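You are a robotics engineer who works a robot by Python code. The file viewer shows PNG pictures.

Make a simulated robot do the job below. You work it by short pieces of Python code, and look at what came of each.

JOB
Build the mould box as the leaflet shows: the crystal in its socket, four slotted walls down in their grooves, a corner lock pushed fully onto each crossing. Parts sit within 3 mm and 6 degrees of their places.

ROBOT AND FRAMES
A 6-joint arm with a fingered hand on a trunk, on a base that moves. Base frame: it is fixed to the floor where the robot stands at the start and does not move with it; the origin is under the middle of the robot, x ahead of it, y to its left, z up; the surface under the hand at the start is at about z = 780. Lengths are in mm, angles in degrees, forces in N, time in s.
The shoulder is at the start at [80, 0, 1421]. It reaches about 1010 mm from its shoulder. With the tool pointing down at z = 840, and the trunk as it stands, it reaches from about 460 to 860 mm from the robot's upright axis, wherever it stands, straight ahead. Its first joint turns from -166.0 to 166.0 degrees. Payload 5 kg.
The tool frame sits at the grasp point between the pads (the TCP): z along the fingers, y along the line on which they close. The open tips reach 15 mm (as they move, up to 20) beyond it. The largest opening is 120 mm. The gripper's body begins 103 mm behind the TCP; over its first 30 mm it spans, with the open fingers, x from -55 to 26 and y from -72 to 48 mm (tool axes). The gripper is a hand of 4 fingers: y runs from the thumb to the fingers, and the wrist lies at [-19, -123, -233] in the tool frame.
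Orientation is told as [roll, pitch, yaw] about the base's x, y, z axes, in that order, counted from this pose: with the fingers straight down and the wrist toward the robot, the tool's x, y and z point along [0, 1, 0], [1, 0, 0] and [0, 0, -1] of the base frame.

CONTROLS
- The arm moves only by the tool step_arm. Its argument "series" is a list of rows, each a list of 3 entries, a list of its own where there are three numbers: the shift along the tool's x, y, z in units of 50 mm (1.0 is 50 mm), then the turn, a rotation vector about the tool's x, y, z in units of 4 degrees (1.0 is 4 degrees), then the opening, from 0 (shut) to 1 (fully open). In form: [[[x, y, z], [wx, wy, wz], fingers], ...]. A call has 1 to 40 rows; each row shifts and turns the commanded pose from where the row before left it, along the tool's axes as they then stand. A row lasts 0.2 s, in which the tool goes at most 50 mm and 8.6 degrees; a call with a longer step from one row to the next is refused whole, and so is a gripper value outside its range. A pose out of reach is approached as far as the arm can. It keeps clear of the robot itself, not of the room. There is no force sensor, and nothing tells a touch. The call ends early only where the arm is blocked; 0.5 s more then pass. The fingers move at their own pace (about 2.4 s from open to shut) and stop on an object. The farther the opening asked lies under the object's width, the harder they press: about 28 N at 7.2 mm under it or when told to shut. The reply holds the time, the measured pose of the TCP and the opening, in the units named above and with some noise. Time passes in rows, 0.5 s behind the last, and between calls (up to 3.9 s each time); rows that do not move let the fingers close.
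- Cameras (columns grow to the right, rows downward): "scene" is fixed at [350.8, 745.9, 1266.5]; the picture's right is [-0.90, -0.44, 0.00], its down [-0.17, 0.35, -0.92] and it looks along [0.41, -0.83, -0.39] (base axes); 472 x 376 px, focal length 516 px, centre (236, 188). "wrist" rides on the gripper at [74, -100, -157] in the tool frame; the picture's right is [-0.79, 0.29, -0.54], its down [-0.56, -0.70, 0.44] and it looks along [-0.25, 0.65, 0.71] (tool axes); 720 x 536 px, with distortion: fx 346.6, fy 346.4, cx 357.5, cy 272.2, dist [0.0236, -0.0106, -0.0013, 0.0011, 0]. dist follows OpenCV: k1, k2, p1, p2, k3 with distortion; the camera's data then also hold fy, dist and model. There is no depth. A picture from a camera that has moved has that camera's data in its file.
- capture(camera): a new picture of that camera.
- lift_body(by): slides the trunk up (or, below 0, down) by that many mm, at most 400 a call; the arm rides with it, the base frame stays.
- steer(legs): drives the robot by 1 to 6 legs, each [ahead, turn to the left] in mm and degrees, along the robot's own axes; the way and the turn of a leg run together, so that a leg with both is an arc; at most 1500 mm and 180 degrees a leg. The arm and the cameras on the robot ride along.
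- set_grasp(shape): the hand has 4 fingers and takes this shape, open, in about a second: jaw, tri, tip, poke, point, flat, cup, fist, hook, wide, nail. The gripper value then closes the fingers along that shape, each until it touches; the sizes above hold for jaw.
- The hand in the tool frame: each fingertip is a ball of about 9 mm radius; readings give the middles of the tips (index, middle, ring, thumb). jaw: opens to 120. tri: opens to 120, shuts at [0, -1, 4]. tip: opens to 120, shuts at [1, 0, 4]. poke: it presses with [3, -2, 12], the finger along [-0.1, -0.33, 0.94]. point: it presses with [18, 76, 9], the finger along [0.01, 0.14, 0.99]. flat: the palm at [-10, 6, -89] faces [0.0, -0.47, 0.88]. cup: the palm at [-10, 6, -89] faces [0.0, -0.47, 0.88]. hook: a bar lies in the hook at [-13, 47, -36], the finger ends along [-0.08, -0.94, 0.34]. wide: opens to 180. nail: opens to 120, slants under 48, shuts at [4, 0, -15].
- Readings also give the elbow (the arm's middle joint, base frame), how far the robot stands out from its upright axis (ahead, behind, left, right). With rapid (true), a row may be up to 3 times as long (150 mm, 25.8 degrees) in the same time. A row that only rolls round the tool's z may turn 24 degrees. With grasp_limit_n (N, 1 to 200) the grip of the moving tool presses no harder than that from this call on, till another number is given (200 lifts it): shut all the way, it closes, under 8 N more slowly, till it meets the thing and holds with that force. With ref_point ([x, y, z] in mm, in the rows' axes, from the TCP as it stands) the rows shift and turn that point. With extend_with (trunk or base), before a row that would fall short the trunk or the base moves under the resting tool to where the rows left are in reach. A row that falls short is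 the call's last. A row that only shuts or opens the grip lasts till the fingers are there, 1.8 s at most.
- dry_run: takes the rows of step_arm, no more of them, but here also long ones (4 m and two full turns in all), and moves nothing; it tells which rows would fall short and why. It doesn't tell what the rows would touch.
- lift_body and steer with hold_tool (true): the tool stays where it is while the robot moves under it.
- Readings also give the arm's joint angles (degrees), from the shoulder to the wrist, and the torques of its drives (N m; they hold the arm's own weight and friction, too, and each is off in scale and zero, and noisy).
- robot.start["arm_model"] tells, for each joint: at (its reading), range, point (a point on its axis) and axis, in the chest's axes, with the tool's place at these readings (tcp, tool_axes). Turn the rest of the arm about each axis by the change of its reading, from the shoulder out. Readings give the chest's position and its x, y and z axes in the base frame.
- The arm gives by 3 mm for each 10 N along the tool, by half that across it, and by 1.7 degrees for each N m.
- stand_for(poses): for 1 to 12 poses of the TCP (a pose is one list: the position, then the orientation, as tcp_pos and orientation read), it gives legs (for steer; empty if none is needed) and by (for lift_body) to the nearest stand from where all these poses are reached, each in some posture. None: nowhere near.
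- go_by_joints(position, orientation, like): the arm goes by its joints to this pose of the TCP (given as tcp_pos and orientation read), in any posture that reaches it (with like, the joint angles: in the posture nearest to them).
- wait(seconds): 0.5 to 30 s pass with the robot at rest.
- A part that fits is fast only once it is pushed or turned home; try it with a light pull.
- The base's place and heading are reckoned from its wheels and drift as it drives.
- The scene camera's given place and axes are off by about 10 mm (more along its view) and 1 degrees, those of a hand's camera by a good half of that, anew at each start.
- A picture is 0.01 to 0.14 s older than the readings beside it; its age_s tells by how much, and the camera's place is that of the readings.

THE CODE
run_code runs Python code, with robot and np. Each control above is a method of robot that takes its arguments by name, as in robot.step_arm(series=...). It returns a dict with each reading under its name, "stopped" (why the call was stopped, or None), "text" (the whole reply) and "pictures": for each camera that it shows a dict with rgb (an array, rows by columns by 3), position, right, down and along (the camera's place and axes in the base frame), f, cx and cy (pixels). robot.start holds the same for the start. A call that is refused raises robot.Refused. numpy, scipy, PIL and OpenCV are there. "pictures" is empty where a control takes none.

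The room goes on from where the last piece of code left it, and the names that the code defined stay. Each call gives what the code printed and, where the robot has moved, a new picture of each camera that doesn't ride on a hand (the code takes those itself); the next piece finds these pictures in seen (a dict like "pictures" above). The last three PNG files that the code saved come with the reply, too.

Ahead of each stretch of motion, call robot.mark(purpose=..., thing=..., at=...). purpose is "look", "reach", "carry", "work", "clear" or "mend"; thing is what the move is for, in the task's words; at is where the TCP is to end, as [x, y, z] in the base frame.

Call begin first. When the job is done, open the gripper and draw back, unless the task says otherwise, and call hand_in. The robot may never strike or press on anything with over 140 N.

Request:
begin()

```text
The code runs in /workdir/runs/start0.
t: 0.0
tcp_pos: [613.2, 367.0, 1068.6]
orientation: [0.0, 0.0, 0.1]
gripper_width: 119.8
shape: jaw
fingertips: [[8.1, 67.3, 4.6], [-15.3, 68.8, 5.3], [-36.7, 69.6, 0.7], [0.6, -69.1, 2.4]]
joint angles: [-40.1, 33.8, 0.0, 98.1, -23.3, -101.1, 29.2]
joint torques: [-1.23, 24.91, -1.87, 8.36, -0.59, 1.51, -0.13]
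elbow: [276.1, 168.0, 1105.7]
trunk travel left (down, up): [-700.0, 140.0]
robot x, y, heading: [0.8, 2.4, -0.4]
stands out: [706.0, 296.0, 457.0, 338.0]
chest position: [-0.3, 0.3, 1421.1]
chest axes: [[1.0, 0.0, -0.0001], [0.0, 1.0, -0.0001], [0.0001, 0.0001, 1.0]]
at 0 s; pictures: scene
```

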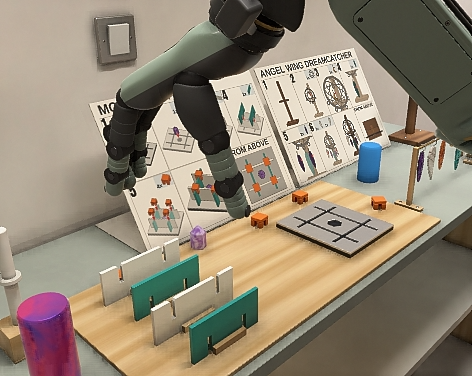

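```python
import numpy as np, cv2
from PIL import Image
print(robot.start.keys())
print(robot.start['text'])
print(robot.start['arm_model'])
w=robot.capture(camera='wrist')
print(w['text'])
p=w['pictures']['wrist']
print({k:v for k,v in p.items() if k!='rgb'})
Image.fromarray(p['rgb']).resize((1440,1072),Image.LANCZOS).save('w0.png')
s=robot.capture(camera='scene')['pictures']['scene']
print({k:v for k,v in s.items() if k!='rgb'})
Image.fromarray(s['rgb']).resize((472*3,376*3),Image.LANCZOS).save('s0.png')
W0=p;S0=s
```

```text
dict_keys(['stopped', 'text', 't', 'tcp_pos', 'orientation', 'gripper_width', 'shape', 'fingertips', 'joint angles', 'joint torques', 'elbow', 'trunk travel left (down, up)', 'robot x, y, heading', 'stands out', 'chest position', 'chest axes', 'pictures', 'arm_model'])
t: 0.0
tcp_pos: [613.2, 367.0, 1068.6]
orientation: [0.0, 0.0, 0.1]
gripper_width: 119.8
shape: jaw
fingertips: [[8.1, 67.3, 4.6], [-15.3, 68.8, 5.3], [-36.7, 69.6, 0.7], [0.6, -69.1, 2.4]]
joint angles: [-40.1, 33.8, 0.0, 98.1, -23.3, -101.1, 29.2]
joint torques: [-1.23, 24.91, -1.87, 8.36, -0.59, 1.51, -0.13]
elbow: [276.1, 168.0, 1105.7]
trunk travel left (down, up): [-700.0, 140.0]
robot x, y, heading: [0.8, 2.4, -0.4]
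stands out: [706.0, 296.0, 457.0, 338.0]
chest position: [-0.3, 0.3, 1421.1]
chest axes: [[1.0, 0.0, -0.0001], [0.0, 1.0, -0.0001], [0.0001, 0.0001, 1.0]]
{'at': [-40.14, 33.84, 0.0, 98.12, -23.27, -101.07, 29.25], 'range': [[-164.0, 164.0], [-66.0, 124.0], [0.0, 0.0], [2.0, 147.0], [-164.0, 164.0], [-115.0, 115.0], [-172.0, 172.0]], 'point': [[79.9, -0.2, 105.1], [79.9, -0.2, 0.1], [131.9, 43.7, -101.4], [277.8, 166.8, -316.5], [359.4, 235.6, -272.5], [490.8, 346.4, -117.9], [532.9, 346.4, -173.9]], 'axis': [[0.0001, 0.0001, -1.0], [0.6447, -0.7644, 0.0], [0.0, 0.0, 0.0], [0.6447, -0.7644, 0.0], [0.5684, 0.4793, 0.6687], [0.3903, -0.8726, 0.2937], [0.6017, 0.0004, -0.7987]], 'slides': [False, False, False, False, False, False, False], 'tcp': [613.7, 365.9, -350.9], 'tool_axes': [[-0.0001, 1.0, 0.0004], [1.0, 0.0001, -0.0001], [-0.0001, 0.0004, -1.0]]}
taken
{'position': array([ 515. ,  439.9, 1227.6]), 'right': array([ 0.289 , -0.7886,  0.5429]), 'down': array([-0.7005, -0.5607, -0.4416]), 'along': array([ 0.6526, -0.2526, -0.7144]), 'f': 346.6, 'cx': 357.5, 'cy': 272.2, 'fy': 346.4, 'dist': array([ 0.0236, -0.0106, -0.0013,  0.0011,  0.    ]), 'model': 'radial', 'age_s': 0.102}
{'position': array([ 350.8,  745.9, 1266.5]), 'right': array([-0.8962, -0.4436,  0.    ]), 'down': array([-0.1726,  0.3487, -0.9212]), 'along': array([ 0.4086, -0.8256, -0.389 ]), 'f': 516.5, 'cx': 236.0, 'cy': 188.0, 'age_s': 0.1}
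at 0 s; pictures: w0.png, s0.png
```

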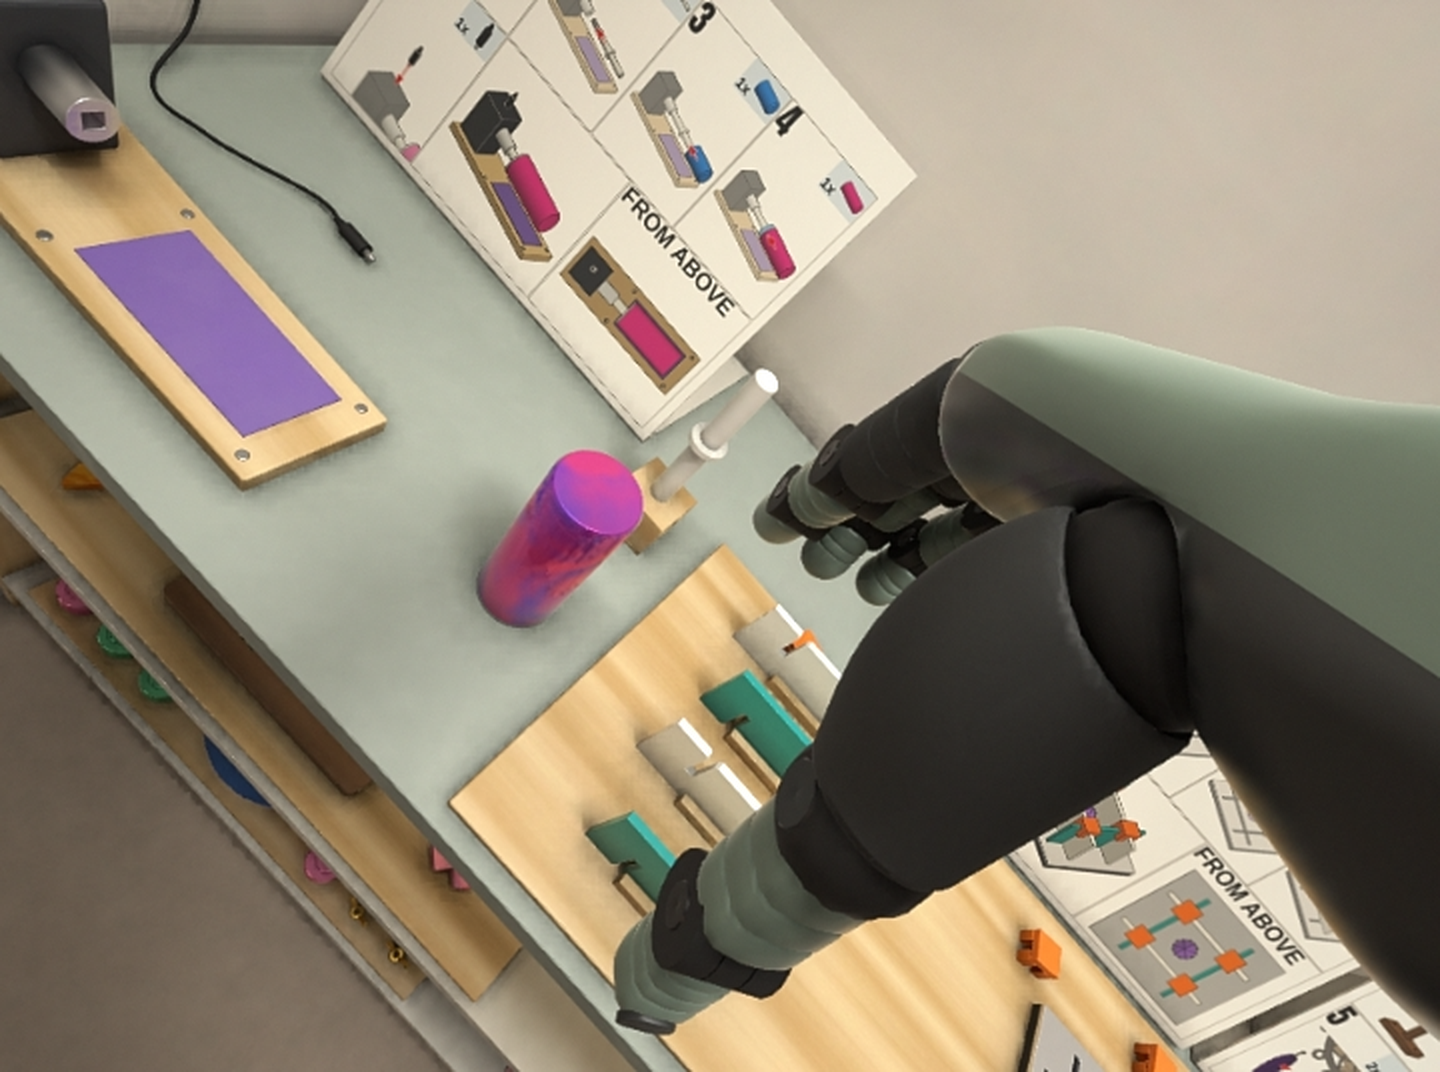

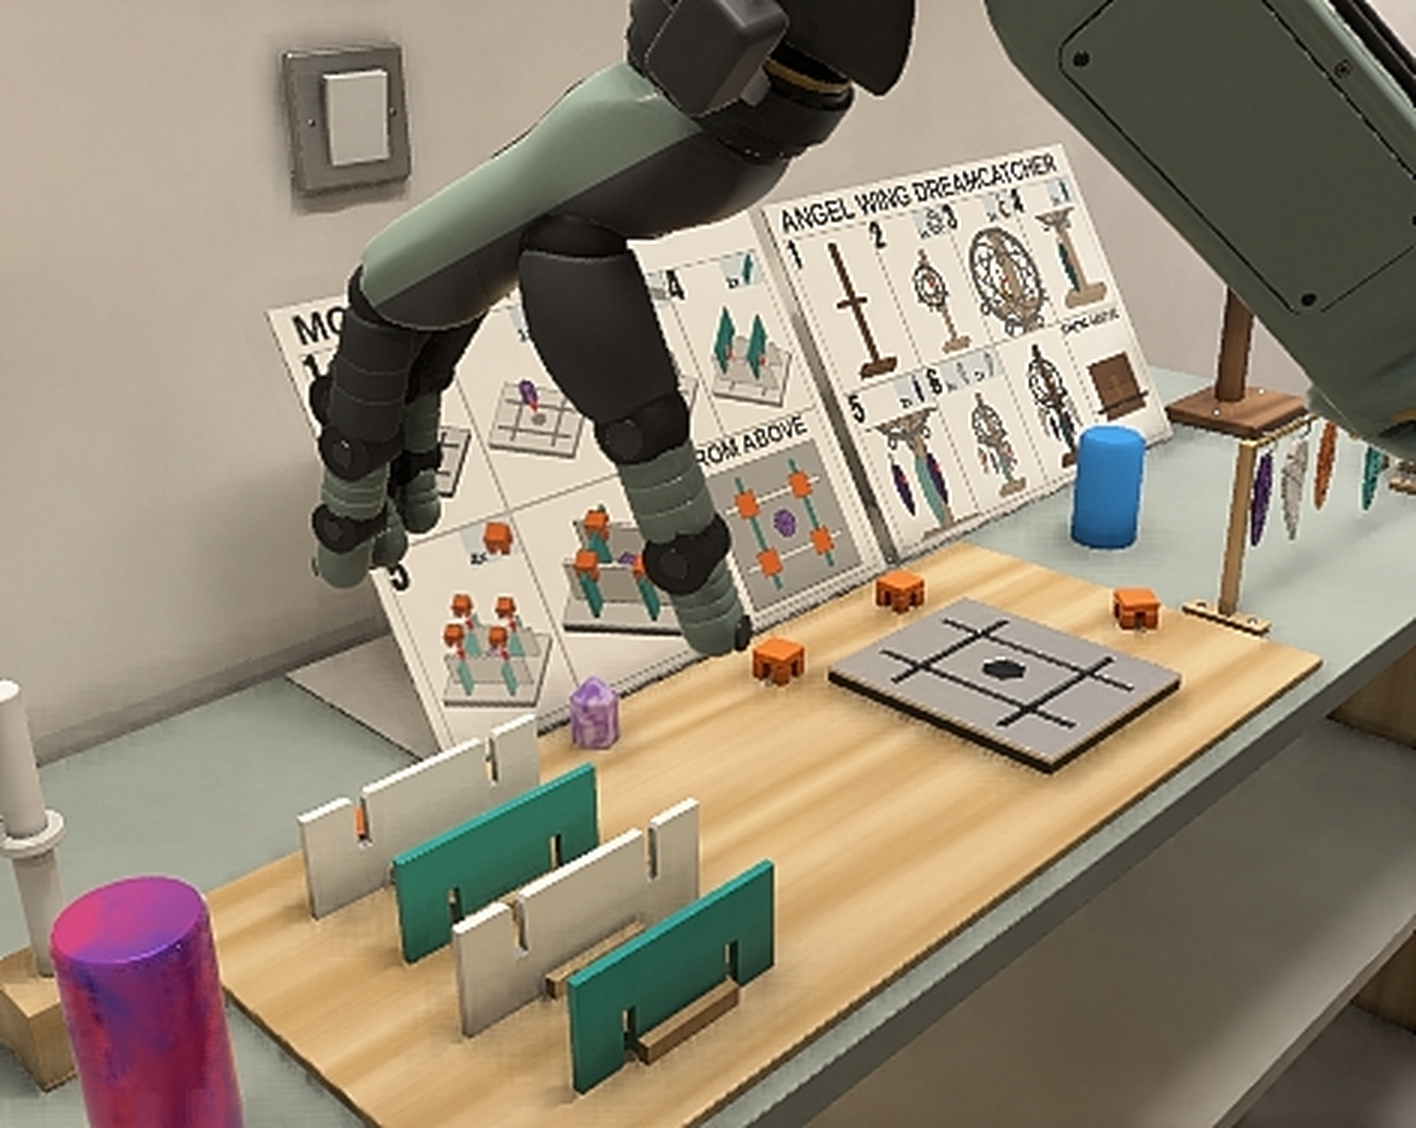

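```python
from scipy.spatial.transform import Rotation as Rot
from scipy.optimize import least_squares
np.set_printoptions(precision=2,suppress=True,linewidth=150)
R0=np.array([[0,1,0],[1,0,0],[0,0,-1.]]).T
def ori2R(o): return Rot.from_euler('xyz',o,degrees=True).as_matrix()@R0
def R2ori(R): return Rot.from_matrix(R@R0.T).as_euler('xyz',degrees=True)
def camRK(c):
    Rm=np.array([c['right'],c['down'],c['along']],float)
    u,_,vt=np.linalg.svd(Rm); Rm=u@vt
    K=np.array([[c['f'],0,c['cx']],[0,c.get('fy',c['f']),c['cy']],[0,0,1.]])
    d=np.array(c.get('dist',np.zeros(5)),float)
    return Rm,K,d
def ray(c,uv):
    Rm,K,d=camRK(c)
    n=cv2.undistortPoints(np.array(uv,float).reshape(-1,1,2),K,d).reshape(-1,2)
    v=np.c_[n,np.ones(len(n))]@Rm
    return v/np.linalg.norm(v,axis=1)[:,None]
def bp(c,uv,z):
    v=ray(c,uv); o=np.array(c['position'],float)
    t=(z-o[2])/v[:,2]
    return o+v*t[:,None]
def proj(c,P):
    Rm,K,d=camRK(c)
    P=(np.array(P,float).reshape(-1,3)-c['position'])@Rm.T
    return cv2.projectPoints(P,np.zeros(3),np.zeros(3),K,d)[0].reshape(-1,2)
def tri(obs):
    A=np.zeros((3,3));b=np.zeros(3)
    for c,uv in obs:
        v=ray(c,[uv])[0];M=np.eye(3)-np.outer(v,v);A+=M;b+=M@c['position']
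    P=np.linalg.solve(A,b)
    return P,[np.linalg.norm(proj(c,P)[0]-uv) for c,uv in obs]
def cap(cam,n=6):
    ps=[robot.capture(camera=cam)['pictures'][cam] for i in range(n)]
    c=dict(ps[-1]); c['rgb']=np.mean([p['rgb'].astype(float) for p in ps],0).round().astype(np.uint8)
    for k in ['position','right','down','along']: c[k]=np.mean([p[k] for p in ps],0)
    return c
from PIL import ImageDraw
def crop(c,box,sc,name,grid=20,pts=None,lines=None):
    x0,y0,x1,y1=box
    im=Image.fromarray(c['rgb']).crop(box).resize((int((x1-x0)*sc),int((y1-y0)*sc)),Image.BICUBIC)
    d=ImageDraw.Draw(im)
    T=lambda p:((p[0]+.5-x0)*sc,(p[1]+.5-y0)*sc)
    if grid:
        for x in range(-(-x0//grid)*grid,x1,grid):
            X=T((x,0))[0]; d.line([(X,0),(X,8)],fill=(255,0,0)); d.text((X+2,8),str(x),fill=(255,0,0))
        for y in range(-(-y0//grid)*grid,y1,grid):
            Y=T((0,y))[1]; d.line([(0,Y),(8,Y)],fill=(255,0,0)); d.text((10,Y-5),str(y),fill=(255,0,0))
    if pts is not None:
        for p in pts:
            X,Y=T(p); d.ellipse([X-2,Y-2,X+2,Y+2],outline=(0,0,255))
    if lines is not None:
        for l in lines: d.line([T(p) for p in l],fill=(255,0,255),width=1)
    if name: im.save(name)
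    return im
S0=cap('scene',10);W0=cap('wrist',10)
crop(S0,(230,160,430,290),7,'a.png')
crop(S0,(80,200,280,376),7,'b.png')
for n,uv in dict(plate=[(276,226),(350,257),(393,230)],crystal=[(198,246)],lock=[(260,224),(300,201),(379,207)],w=[(104,306),(135,321),(155,345),(193,364),(257,322)],board=[(441,220),(322,181)]).items():
    print(n,bp(S0,uv,780))
```

```text
plate [[ 698.54 -142.62  780.  ]
 [ 529.18  -87.19  780.  ]
 [ 478.91 -231.5   780.  ]]
crystal [[800.45   1.25 780.  ]]
lock [[ 731.8  -136.31  780.  ]
 [ 696.87 -282.97  780.  ]
 [ 528.13 -330.33  780.  ]]
w [[836.28 232.55 780.  ]
 [769.86 241.67 780.  ]
 [711.98 273.22 780.  ]
 [644.54 282.29 780.  ]
 [604.43 162.46 780.  ]]
board [[ 396.85 -322.89  780.  ]
 [ 688.97 -422.29  780.  ]]
at 0 s; pictures: a.png, b.png
```

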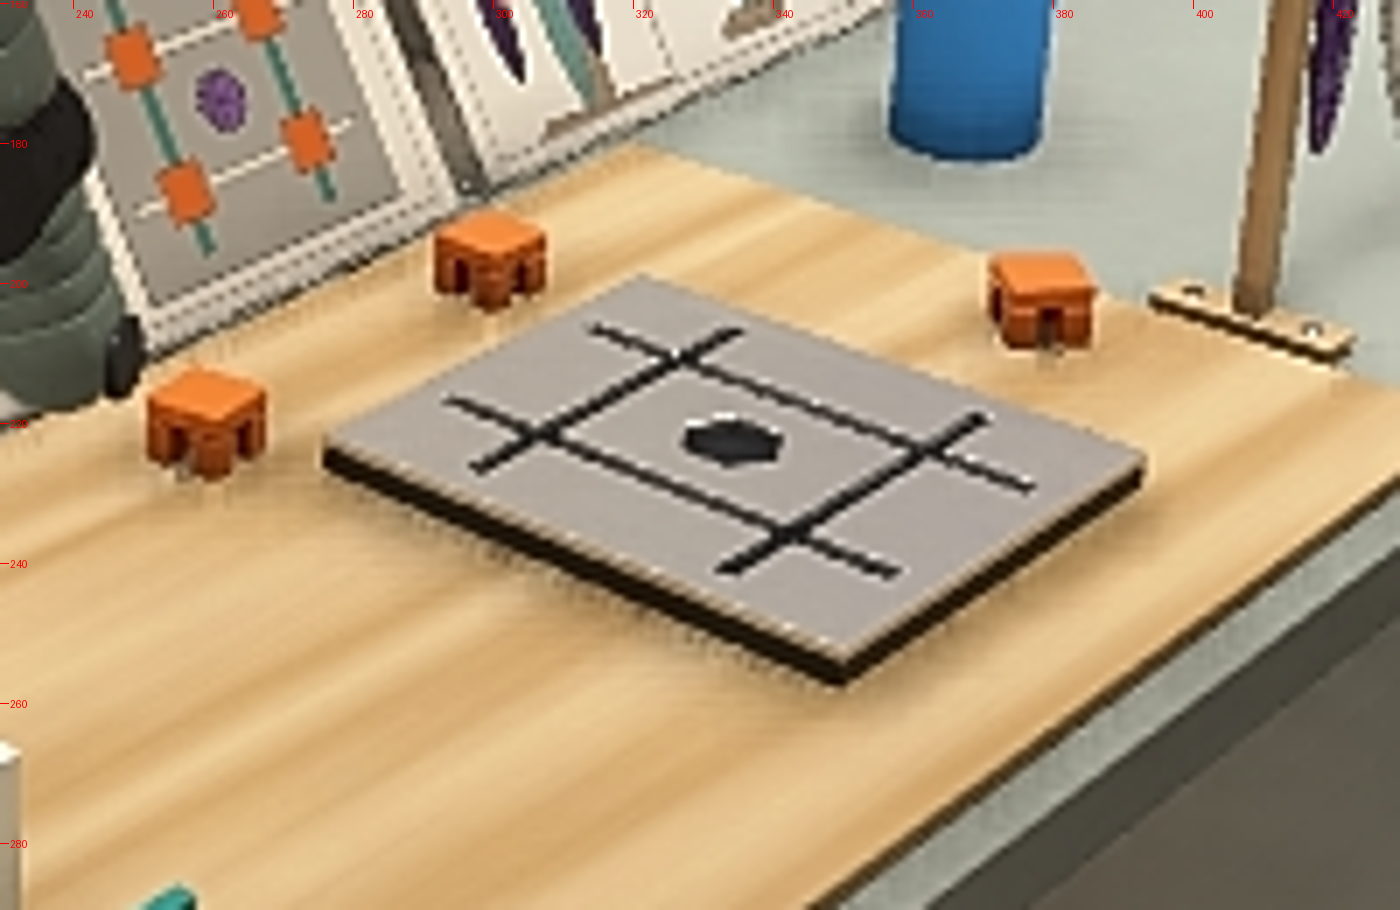

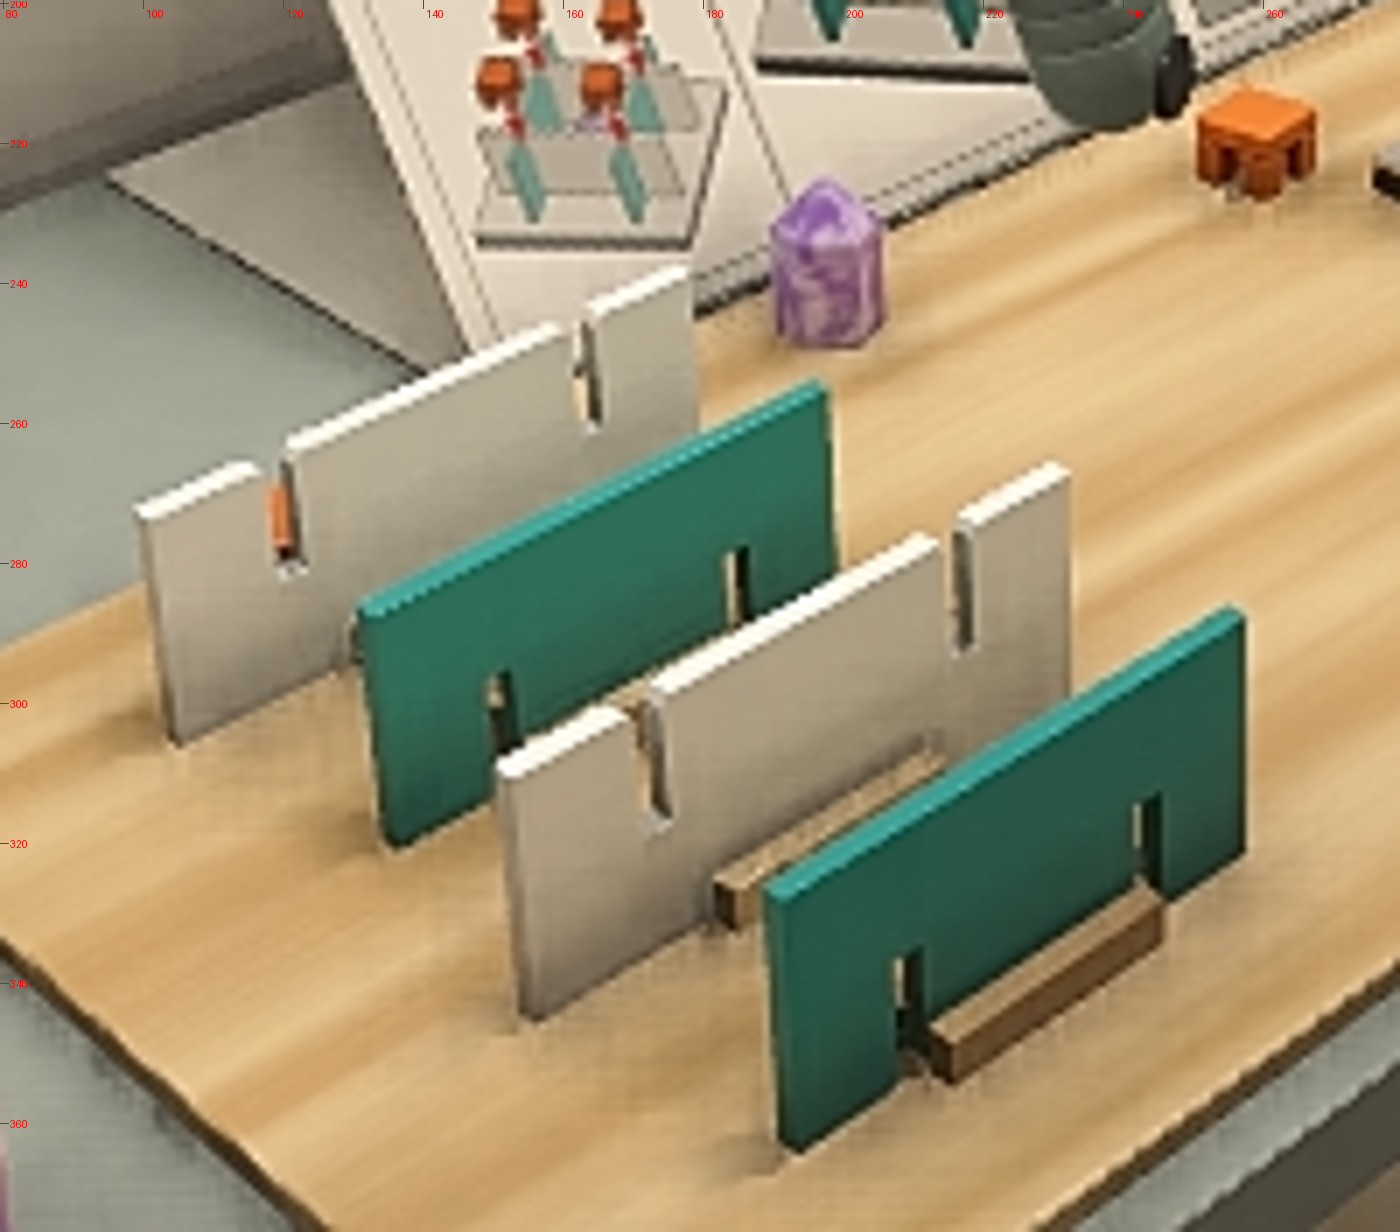

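```python
def rd(r=None):
    return r
CMD={'p':np.array(robot.start['tcp_pos'],float),'R':ori2R(robot.start['orientation']),'g':1.0}
def rows_from(poses,gs,p=None,R=None):
    p=CMD['p'] if p is None else p; R=CMD['R'] if R is None else R
    rows=[]
    for (q,Q),g in zip(poses,gs):
        d=R.T@(q-p)/50; w=Rot.from_matrix(R.T@Q).as_rotvec(degrees=True)/4
        rows.append([[float(x) for x in d],[float(x) for x in w],float(np.clip(g,0,1))]); p,R=q,Q
    return rows
def dry(p,o):
    R=ori2R(o)
    r=robot.dry_run(series=rows_from([(np.array(p,float),R)],[CMD['g']]))
    return r['text']
tests=[([800,0,810],[0,0,-18.5]),([816,172,825],[0,0,-18.5]),([865,130,795],[0,0,-18.5]),([624,222,825],[0,0,-18.5]),([550,-175,835],[0,0,-18.5]),([590,-150,835],[0,0,71.5]),([590,-150,835],[0,0,-108.5]),([580,-225,835],[0,0,71.5]),([580,-225,835],[0,0,-108.5]),([528,-330,795],[0,0,-40]),([550,-175,950],[0,0,-18.5])]
for p,o in tests: print(p,o,dry(p,o),'\n')
print(robot.stand_for(poses=[p+o for p,o in tests])['text'])
```

```text
[800, 0, 810] [0, 0, -18.5] every row is in reach
fingertips at the last pose, as now bent (base frame): [[867.0, -15.0, 807.0], [861.0, -36.0, 806.0], [854.0, -57.0, 811.0], [735.0, 21.0, 809.0]] 

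[816, 172, 825] [0, 0, -18.5] every row is in reach
fingertips at the last pose, as now bent (base frame): [[883.0, 157.0, 822.0], [877.0, 135.0, 821.0], [870.0, 115.0, 826.0], [751.0, 193.0, 824.0]] 

[865, 130, 795] [0, 0, -18.5] would fall short: row 1 (row 1: the arm is stretched; short by 46.0 mm and 2.0 degrees; the last pose is in reach with the trunk moved by -100.0 mm; with extend_with the robot looks for a place from which the rows are in reach)
fingertips at the last pose, as now bent (base frame): [[932.0, 115.0, 792.0], [926.0, 93.0, 791.0], [919.0, 73.0, 796.0], [800.0, 151.0, 794.0]] 

[624, 222, 825] [0, 0, -18.5] every row is in reach
fingertips at the last pose, as now bent (base frame): [[691.0, 207.0, 822.0], [685.0, 186.0, 821.0], [678.0, 165.0, 826.0], [559.0, 243.0, 824.0]] 

[550, -175, 835] [0, 0, -18.5] every row is in reach
fingertips at the last pose, as now bent (base frame): [[617.0, -190.0, 832.0], [611.0, -211.0, 831.0], [604.0, -232.0, 836.0], [484.0, -154.0, 834.0]] 

[590, -150, 835] [0, 0, 71.5] every row is in reach
fingertips at the last pose, as now bent (base frame): [[604.0, -84.0, 832.0], [625.0, -90.0, 831.0], [646.0, -97.0, 836.0], [568.0, -216.0, 834.0]] 

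[590, -150, 835] [0, 0, -108.5] every row is in reach
fingertips at the last pose, as now bent (base frame): [[576.0, -218.0, 832.0], [554.0, -212.0, 831.0], [534.0, -205.0, 836.0], [612.0, -85.0, 834.0]] 

[580, -225, 835] [0, 0, 71.5] every row is in reach
fingertips at the last pose, as now bent (base frame): [[594.0, -159.0, 832.0], [615.0, -165.0, 831.0], [636.0, -172.0, 836.0], [558.0, -291.0, 834.0]] 

[580, -225, 835] [0, 0, -108.5] every row is in reach
fingertips at the last pose, as now bent (base frame): [[565.0, -293.0, 832.0], [544.0, -287.0, 831.0], [523.0, -280.0, 836.0], [602.0, -160.0, 834.0]] 

[528, -330, 795] [0, 0, -40] every row is in reach
fingertips at the last pose, as now bent (base frame): [[585.0, -368.0, 792.0], [571.0, -386.0, 791.0], [557.0, -403.0, 796.0], [475.0, -286.0, 794.0]] 

[550, -175, 950] [0, 0, -18.5] every row is in reach
fingertips at the last pose, as now bent (base frame): [[617.0, -190.0, 947.0], [611.0, -211.0, 946.0], [604.0, -232.0, 951.0], [484.0, -154.0, 949.0]] 

legs: [[0.0, 26.6], [167.7, 0.0], [0.0, -11.6]]
by: 0.0
at 0 s; pictures: scene
```

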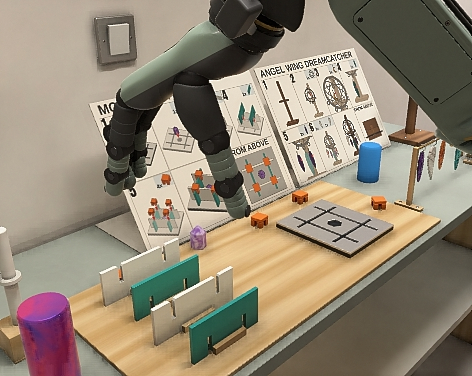

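```python
from scipy.spatial.transform import Slerp
from scipy.interpolate import CubicSpline, PchipInterpolator
LAST={}
def show(r):
    LAST['r']=r
    print('t',r['t'],'tcp',r['tcp_pos'],'ori',r['orientation'],'w',r['gripper_width'],'stopped',r['stopped'])
    print('  cmd',CMD['p'],R2ori(CMD['R']),'tips',r['fingertips'])
    print('  q',r['joint angles'],'tau',r['joint torques'])
def plan(wps,v=150.,wv=30.,g=None,gspan=(0,1),nmin=2,blend=True):
    # wps: list of (pos, ori or R); smooth path with eased speed
    P=[CMD['p']]+[np.array(w[0],float) for w in wps]
    Rs=[CMD['R']]+[ (ori2R(w[1]) if np.ndim(w[1])==1 else np.array(w[1])) for w in wps]
    dur=[max(np.linalg.norm(P[i+1]-P[i])/v, np.degrees(Rot.from_matrix(Rs[i].T@Rs[i+1]).magnitude())/wv,1e-3) for i in range(len(wps))]
    T=np.r_[0,np.cumsum(dur)]
    n=max(nmin,int(np.ceil(T[-1]/0.2))+1)
    # trapezoid ease: first and last row at half speed
    wts=np.ones(n); 
    if n>2: wts[0]=wts[-1]=.5
    s=np.cumsum(wts)/wts.sum()*T[-1]; s[-1]=T[-1]
    f=PchipInterpolator(T,np.array(P)) if (len(P)>2 and blend) else (lambda t: np.array([np.interp(t,T,np.array(P)[:,k]) for k in range(3)]))
    sl=Slerp(T,Rot.from_matrix(np.array(Rs)))
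    poses=[(np.array(f(t)),sl(min(t,T[-1])).as_matrix()) for t in s]
    g0=CMD['g']; g1=g0 if g is None else g
    gs=[g0+(g1-g0)*np.clip(((i+1)/n-gspan[0])/(gspan[1]-gspan[0]),0,1) for i in range(n)]
    return poses,gs
def run(poses,gs,**kw):
    r=None
    for i in range(0,len(poses),40):
        rows=rows_from(poses[i:i+40],gs[i:i+40])
        r=robot.step_arm(series=rows,**kw)
        CMD['p'],CMD['R']=poses[i:i+40][-1]; CMD['g']=gs[i:i+40][-1]
        if r['stopped']:
            print('STOPPED',r['text']); CMD['p']=np.array(r['tcp_pos'],float); CMD['R']=ori2R(r['orientation']); break
    show(r); return r
def move(wps,v=150.,wv=30.,g=None,gspan=(0,1),nmin=2,blend=True,**kw):
    return run(*plan(wps,v,wv,g,gspan,nmin,blend),**kw)
def grip(g,n=1,**kw):
    return run([(CMD['p'],CMD['R'])]*n,[g]*n,**kw)
robot.mark(purpose='reach',thing='crystal',at=[800,0,810])
r=robot.set_grasp(shape='tri'); show(r)
r=move([([700,40,965],[0,0,-18.5])],v=200,g=55/120)
print(r['text'])
W1=cap('wrist',10); S1=cap('scene',10)
crop(W1,(0,0,720,536),2,'a.png',grid=50)
crop(S1,(0,0,472,376),3,'b.png',grid=50)
```

```text
t 0.9 tcp [613.1, 367.0, 1068.7] ori [0.0, 0.0, 0.1] w 118.5 stopped None
  cmd [ 613.2  367.  1068.6] [0.  0.  0.1] tips [[10.8, 67.6, 3.8], [-10.9, 69.0, 4.8], [-33.1, -8.1, -63.4], [-0.2, -70.1, 1.9]]
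  q [-40.2, 33.8, 0.0, 98.1, -23.3, -101.1, 29.3] tau [-1.11, 24.63, -1.71, 7.78, -0.58, 1.49, -0.21]
t 3.4 tcp [699.9, 40.5, 966.3] ori [-0.1, 0.1, -18.4] w 55.6 stopped None
  cmd [700.  40. 965.] [  0.    0.  -18.5] tips [[11.0, 35.7, 5.4], [-12.4, 36.0, 4.1], [-32.1, -8.2, -66.0], [0.2, -37.2, 3.2]]
  q [-7.0, 22.1, 0.0, 98.8, -15.1, -87.0, 21.5] tau [-0.92, 21.11, -1.89, 9.16, -0.47, 1.57, -0.12]
t: 3.4
tcp_pos: [699.9, 40.5, 966.3]
orientation: [-0.1, 0.1, -18.4]
gripper_width: 55.6
shape: tri
fingertips: [[11.0, 35.7, 5.4], [-12.4, 36.0, 4.1], [-32.1, -8.2, -66.0], [0.2, -37.2, 3.2]]
joint angles: [-7.0, 22.1, 0.0, 98.8, -15.1, -87.0, 21.5]
joint torques: [-0.92, 21.11, -1.89, 9.16, -0.47, 1.57, -0.12]
elbow: [266.0, 22.6, 1057.8]
joints allow a turn about the tool's z of: [70.0, -150.0]
trunk travel left (down, up): [-700.0, 140.0]
robot x, y, heading: [0.8, 2.4, -0.4]
stands out: [774.0, 296.0, 338.0, 338.0]
chest position: [-0.4, 0.1, 1421.1]
chest axes: [[1.0, 0.0, 0.0], [0.0, 1.0, 0.0], [0.0, 0.0, 1.0]]
at 3 s; pictures: scene, a.png, b.png
```

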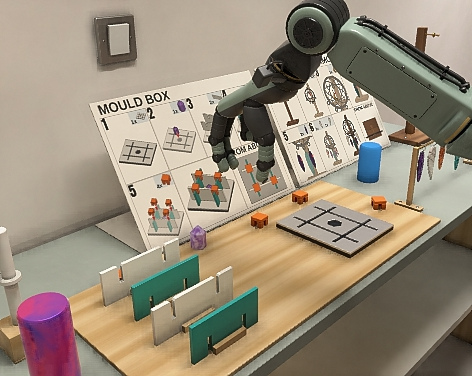

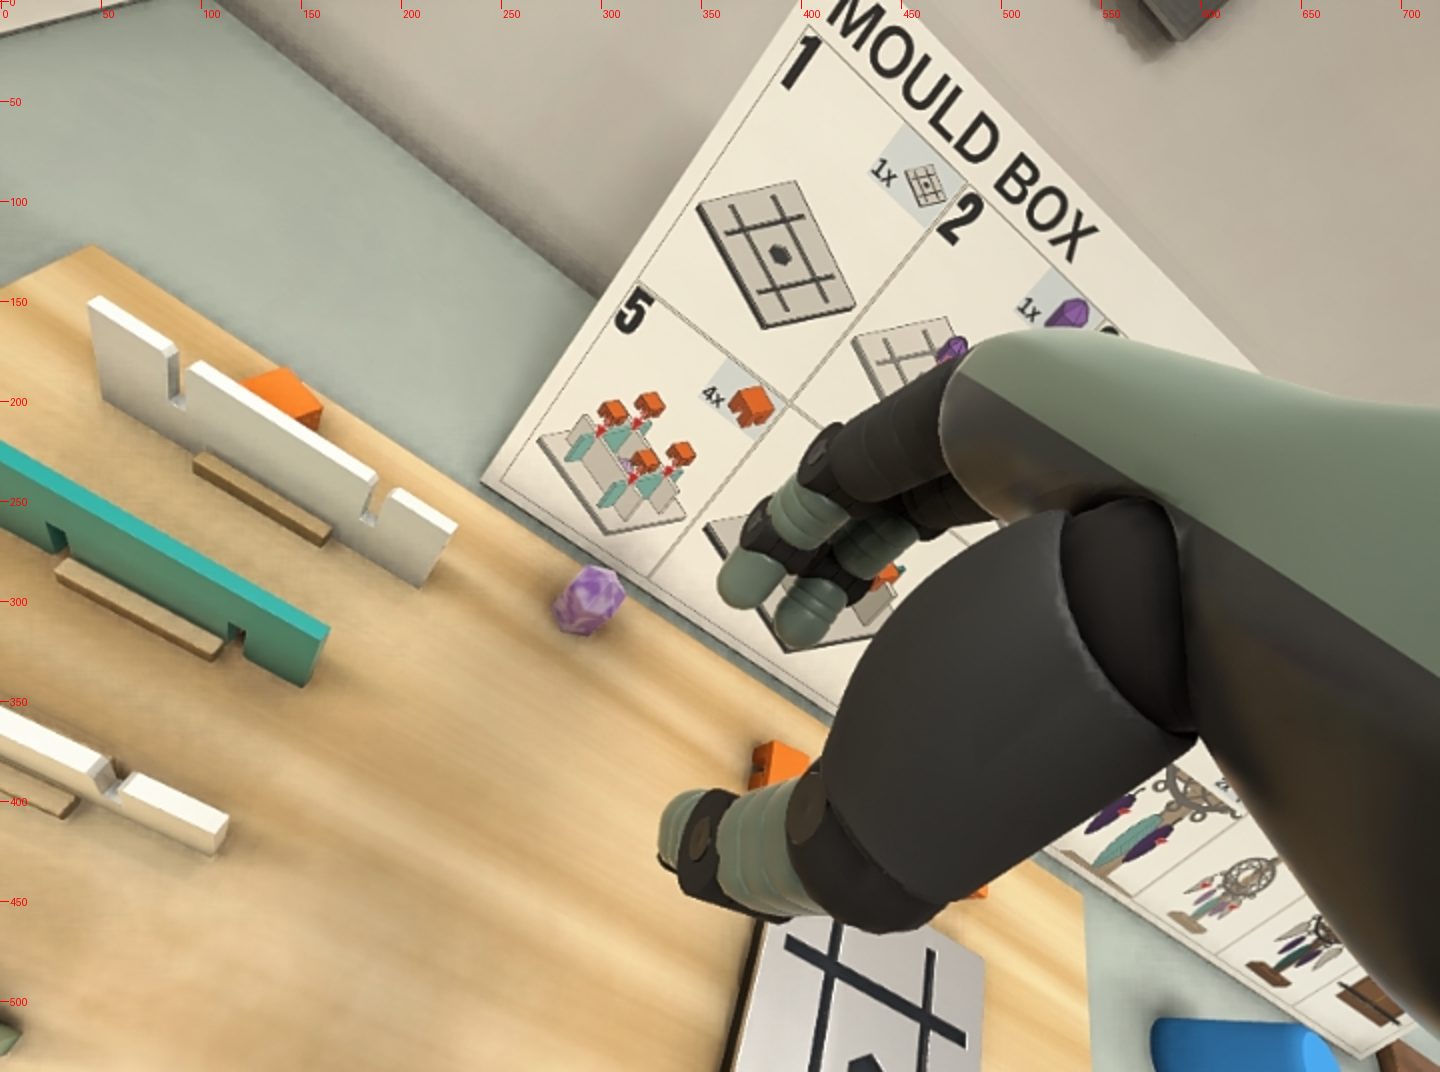

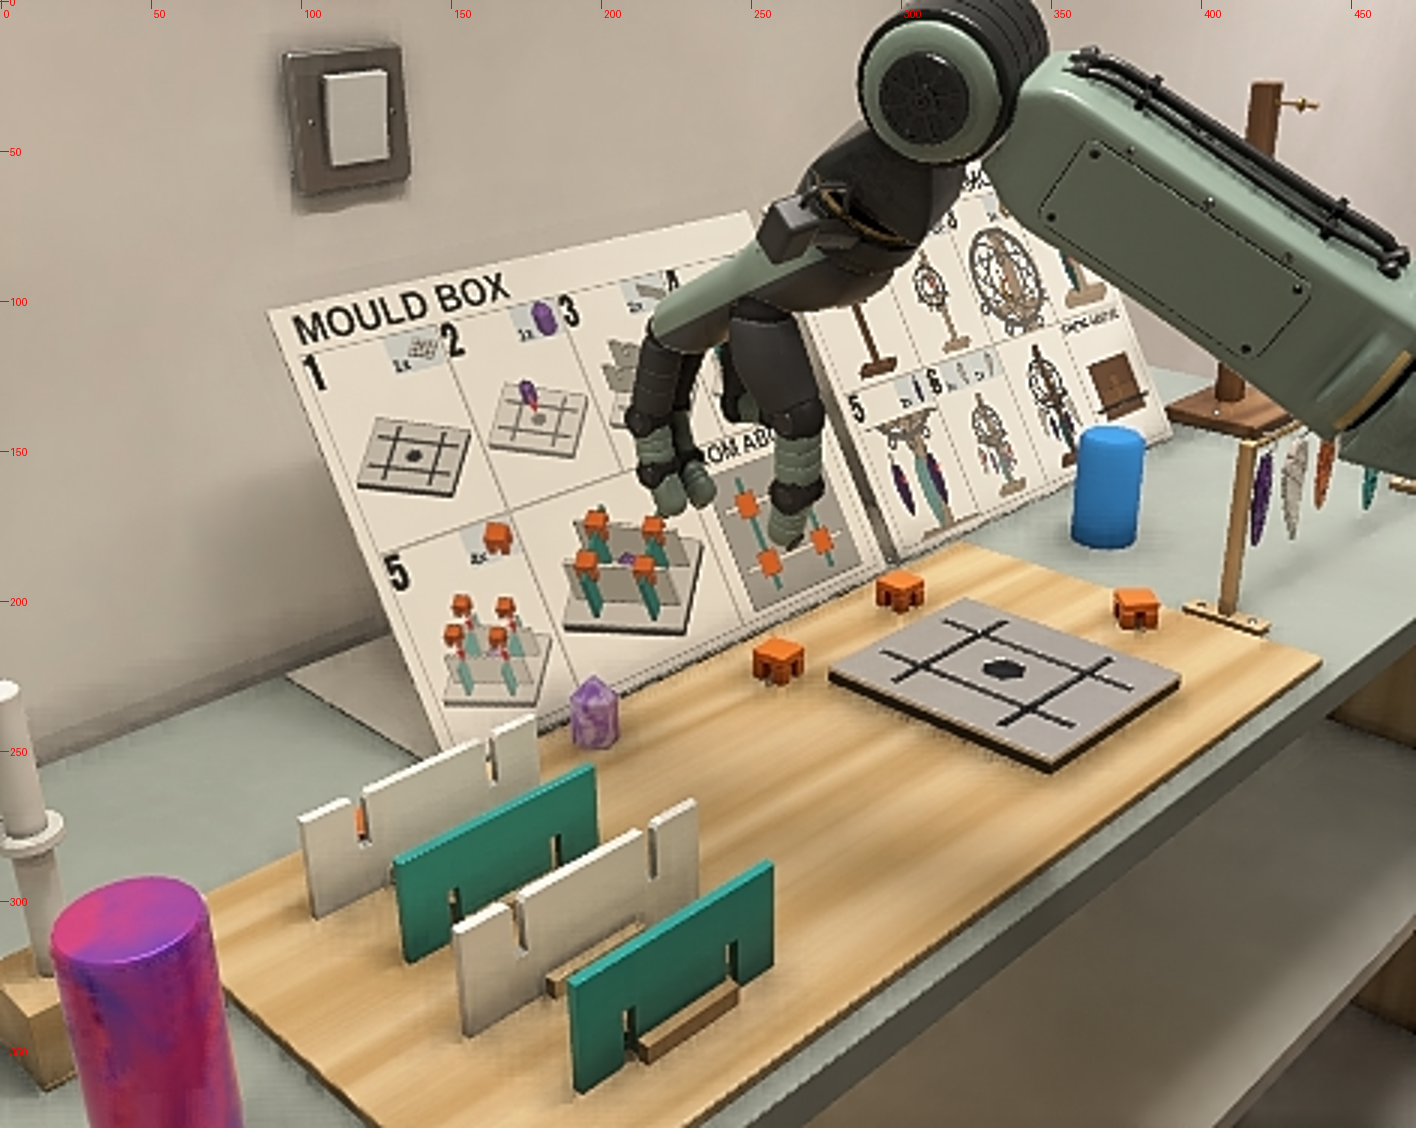

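```python
crop(W1,(0,110,240,440),4.5,'a.png',grid=20)
crop(W1,(260,270,330,330),16,'b.png',grid=10)
crop(W1,(350,430,560,536),7,'c.png',grid=20)
```

```text
at 3 s; pictures: a.png, b.png, c.png
```

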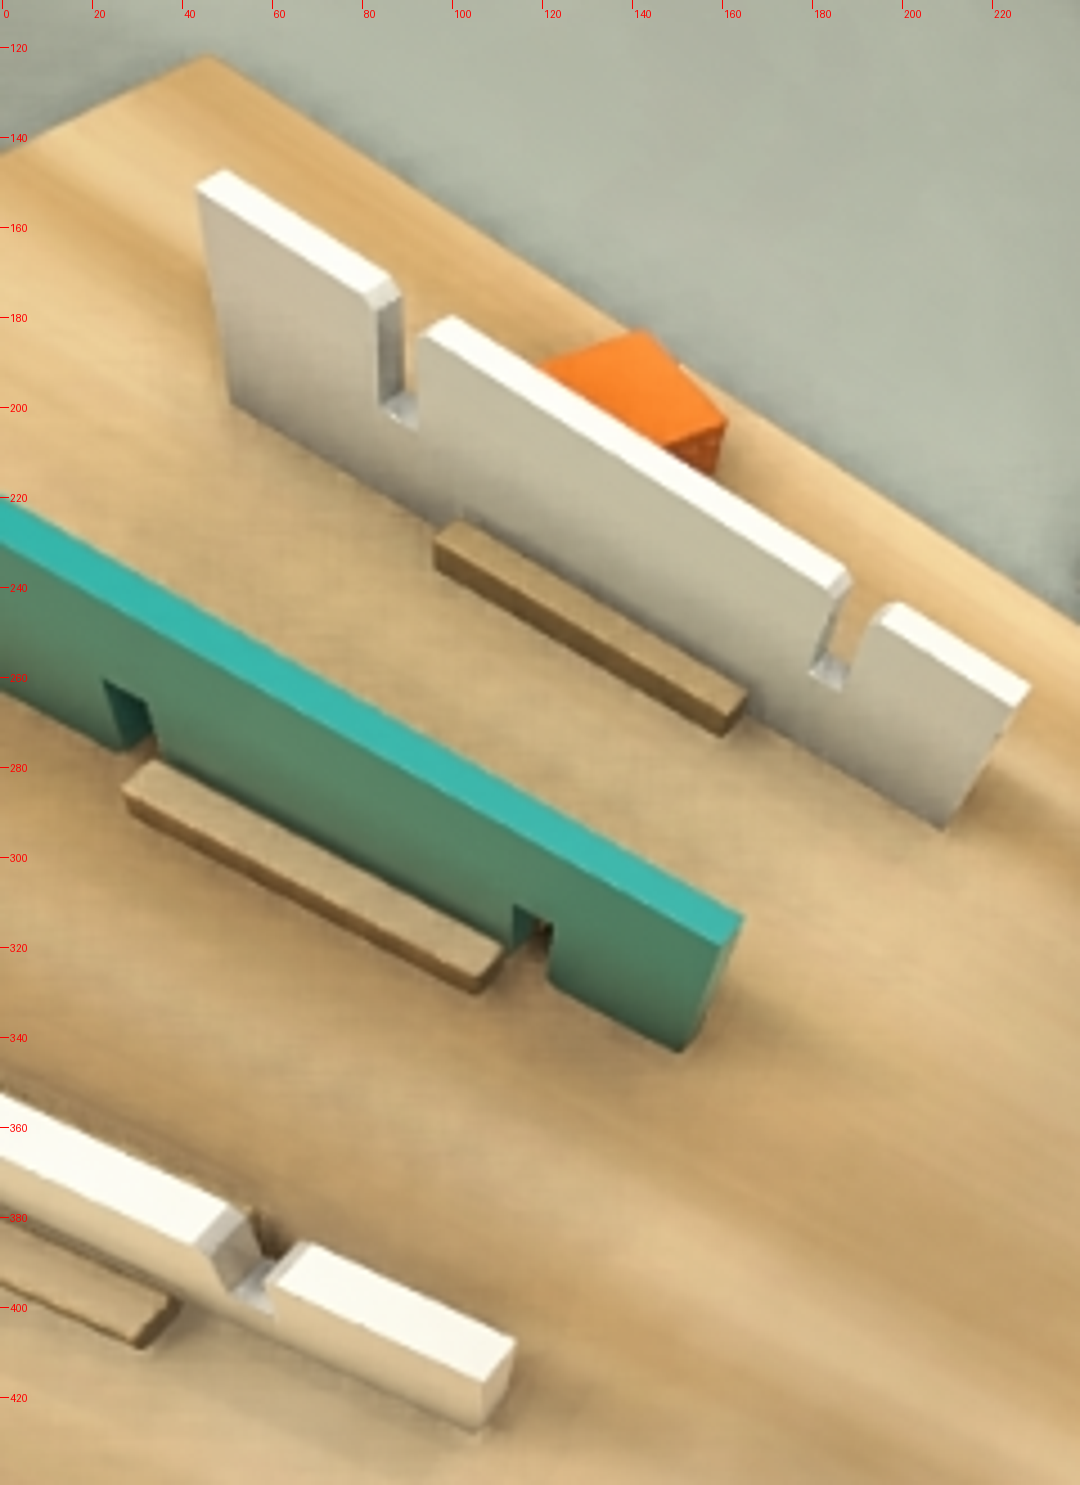

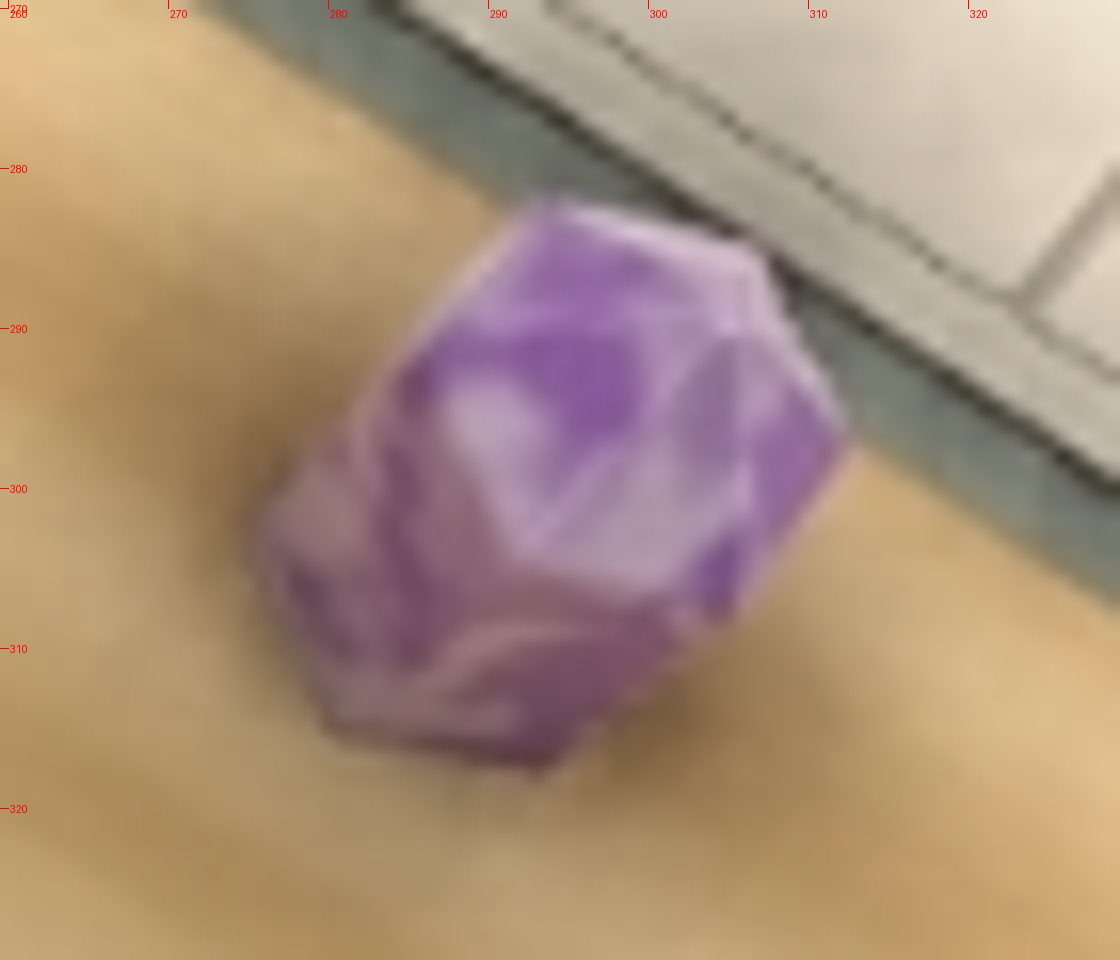

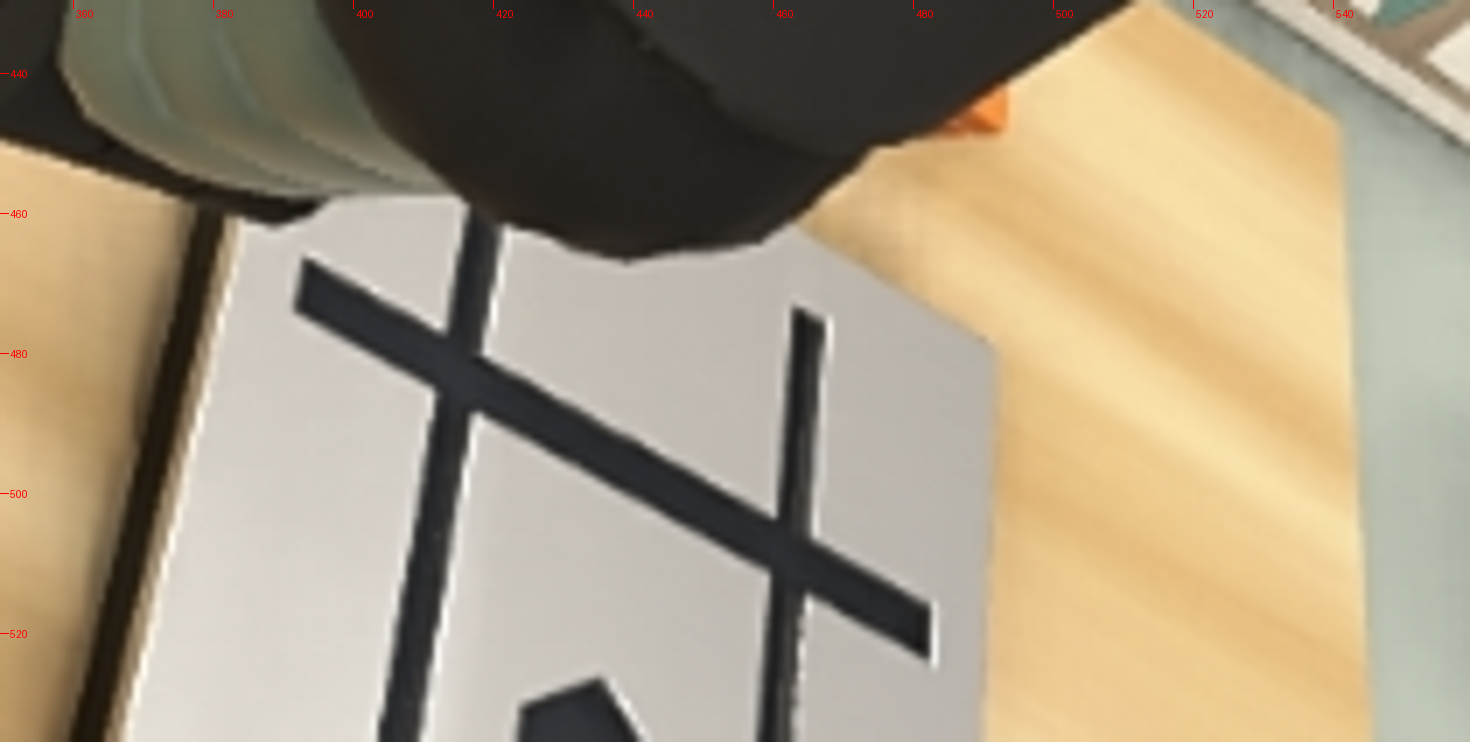

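```python
crop(W0,(210,260,440,470),6,'a.png',grid=20)
crop(W0,(490,380,680,536),7,'b.png',grid=20)
crop(W1,(330,60,500,180),8,'c.png',grid=20)
```

```text
at 3 s; pictures: a.png, b.png, c.png
```

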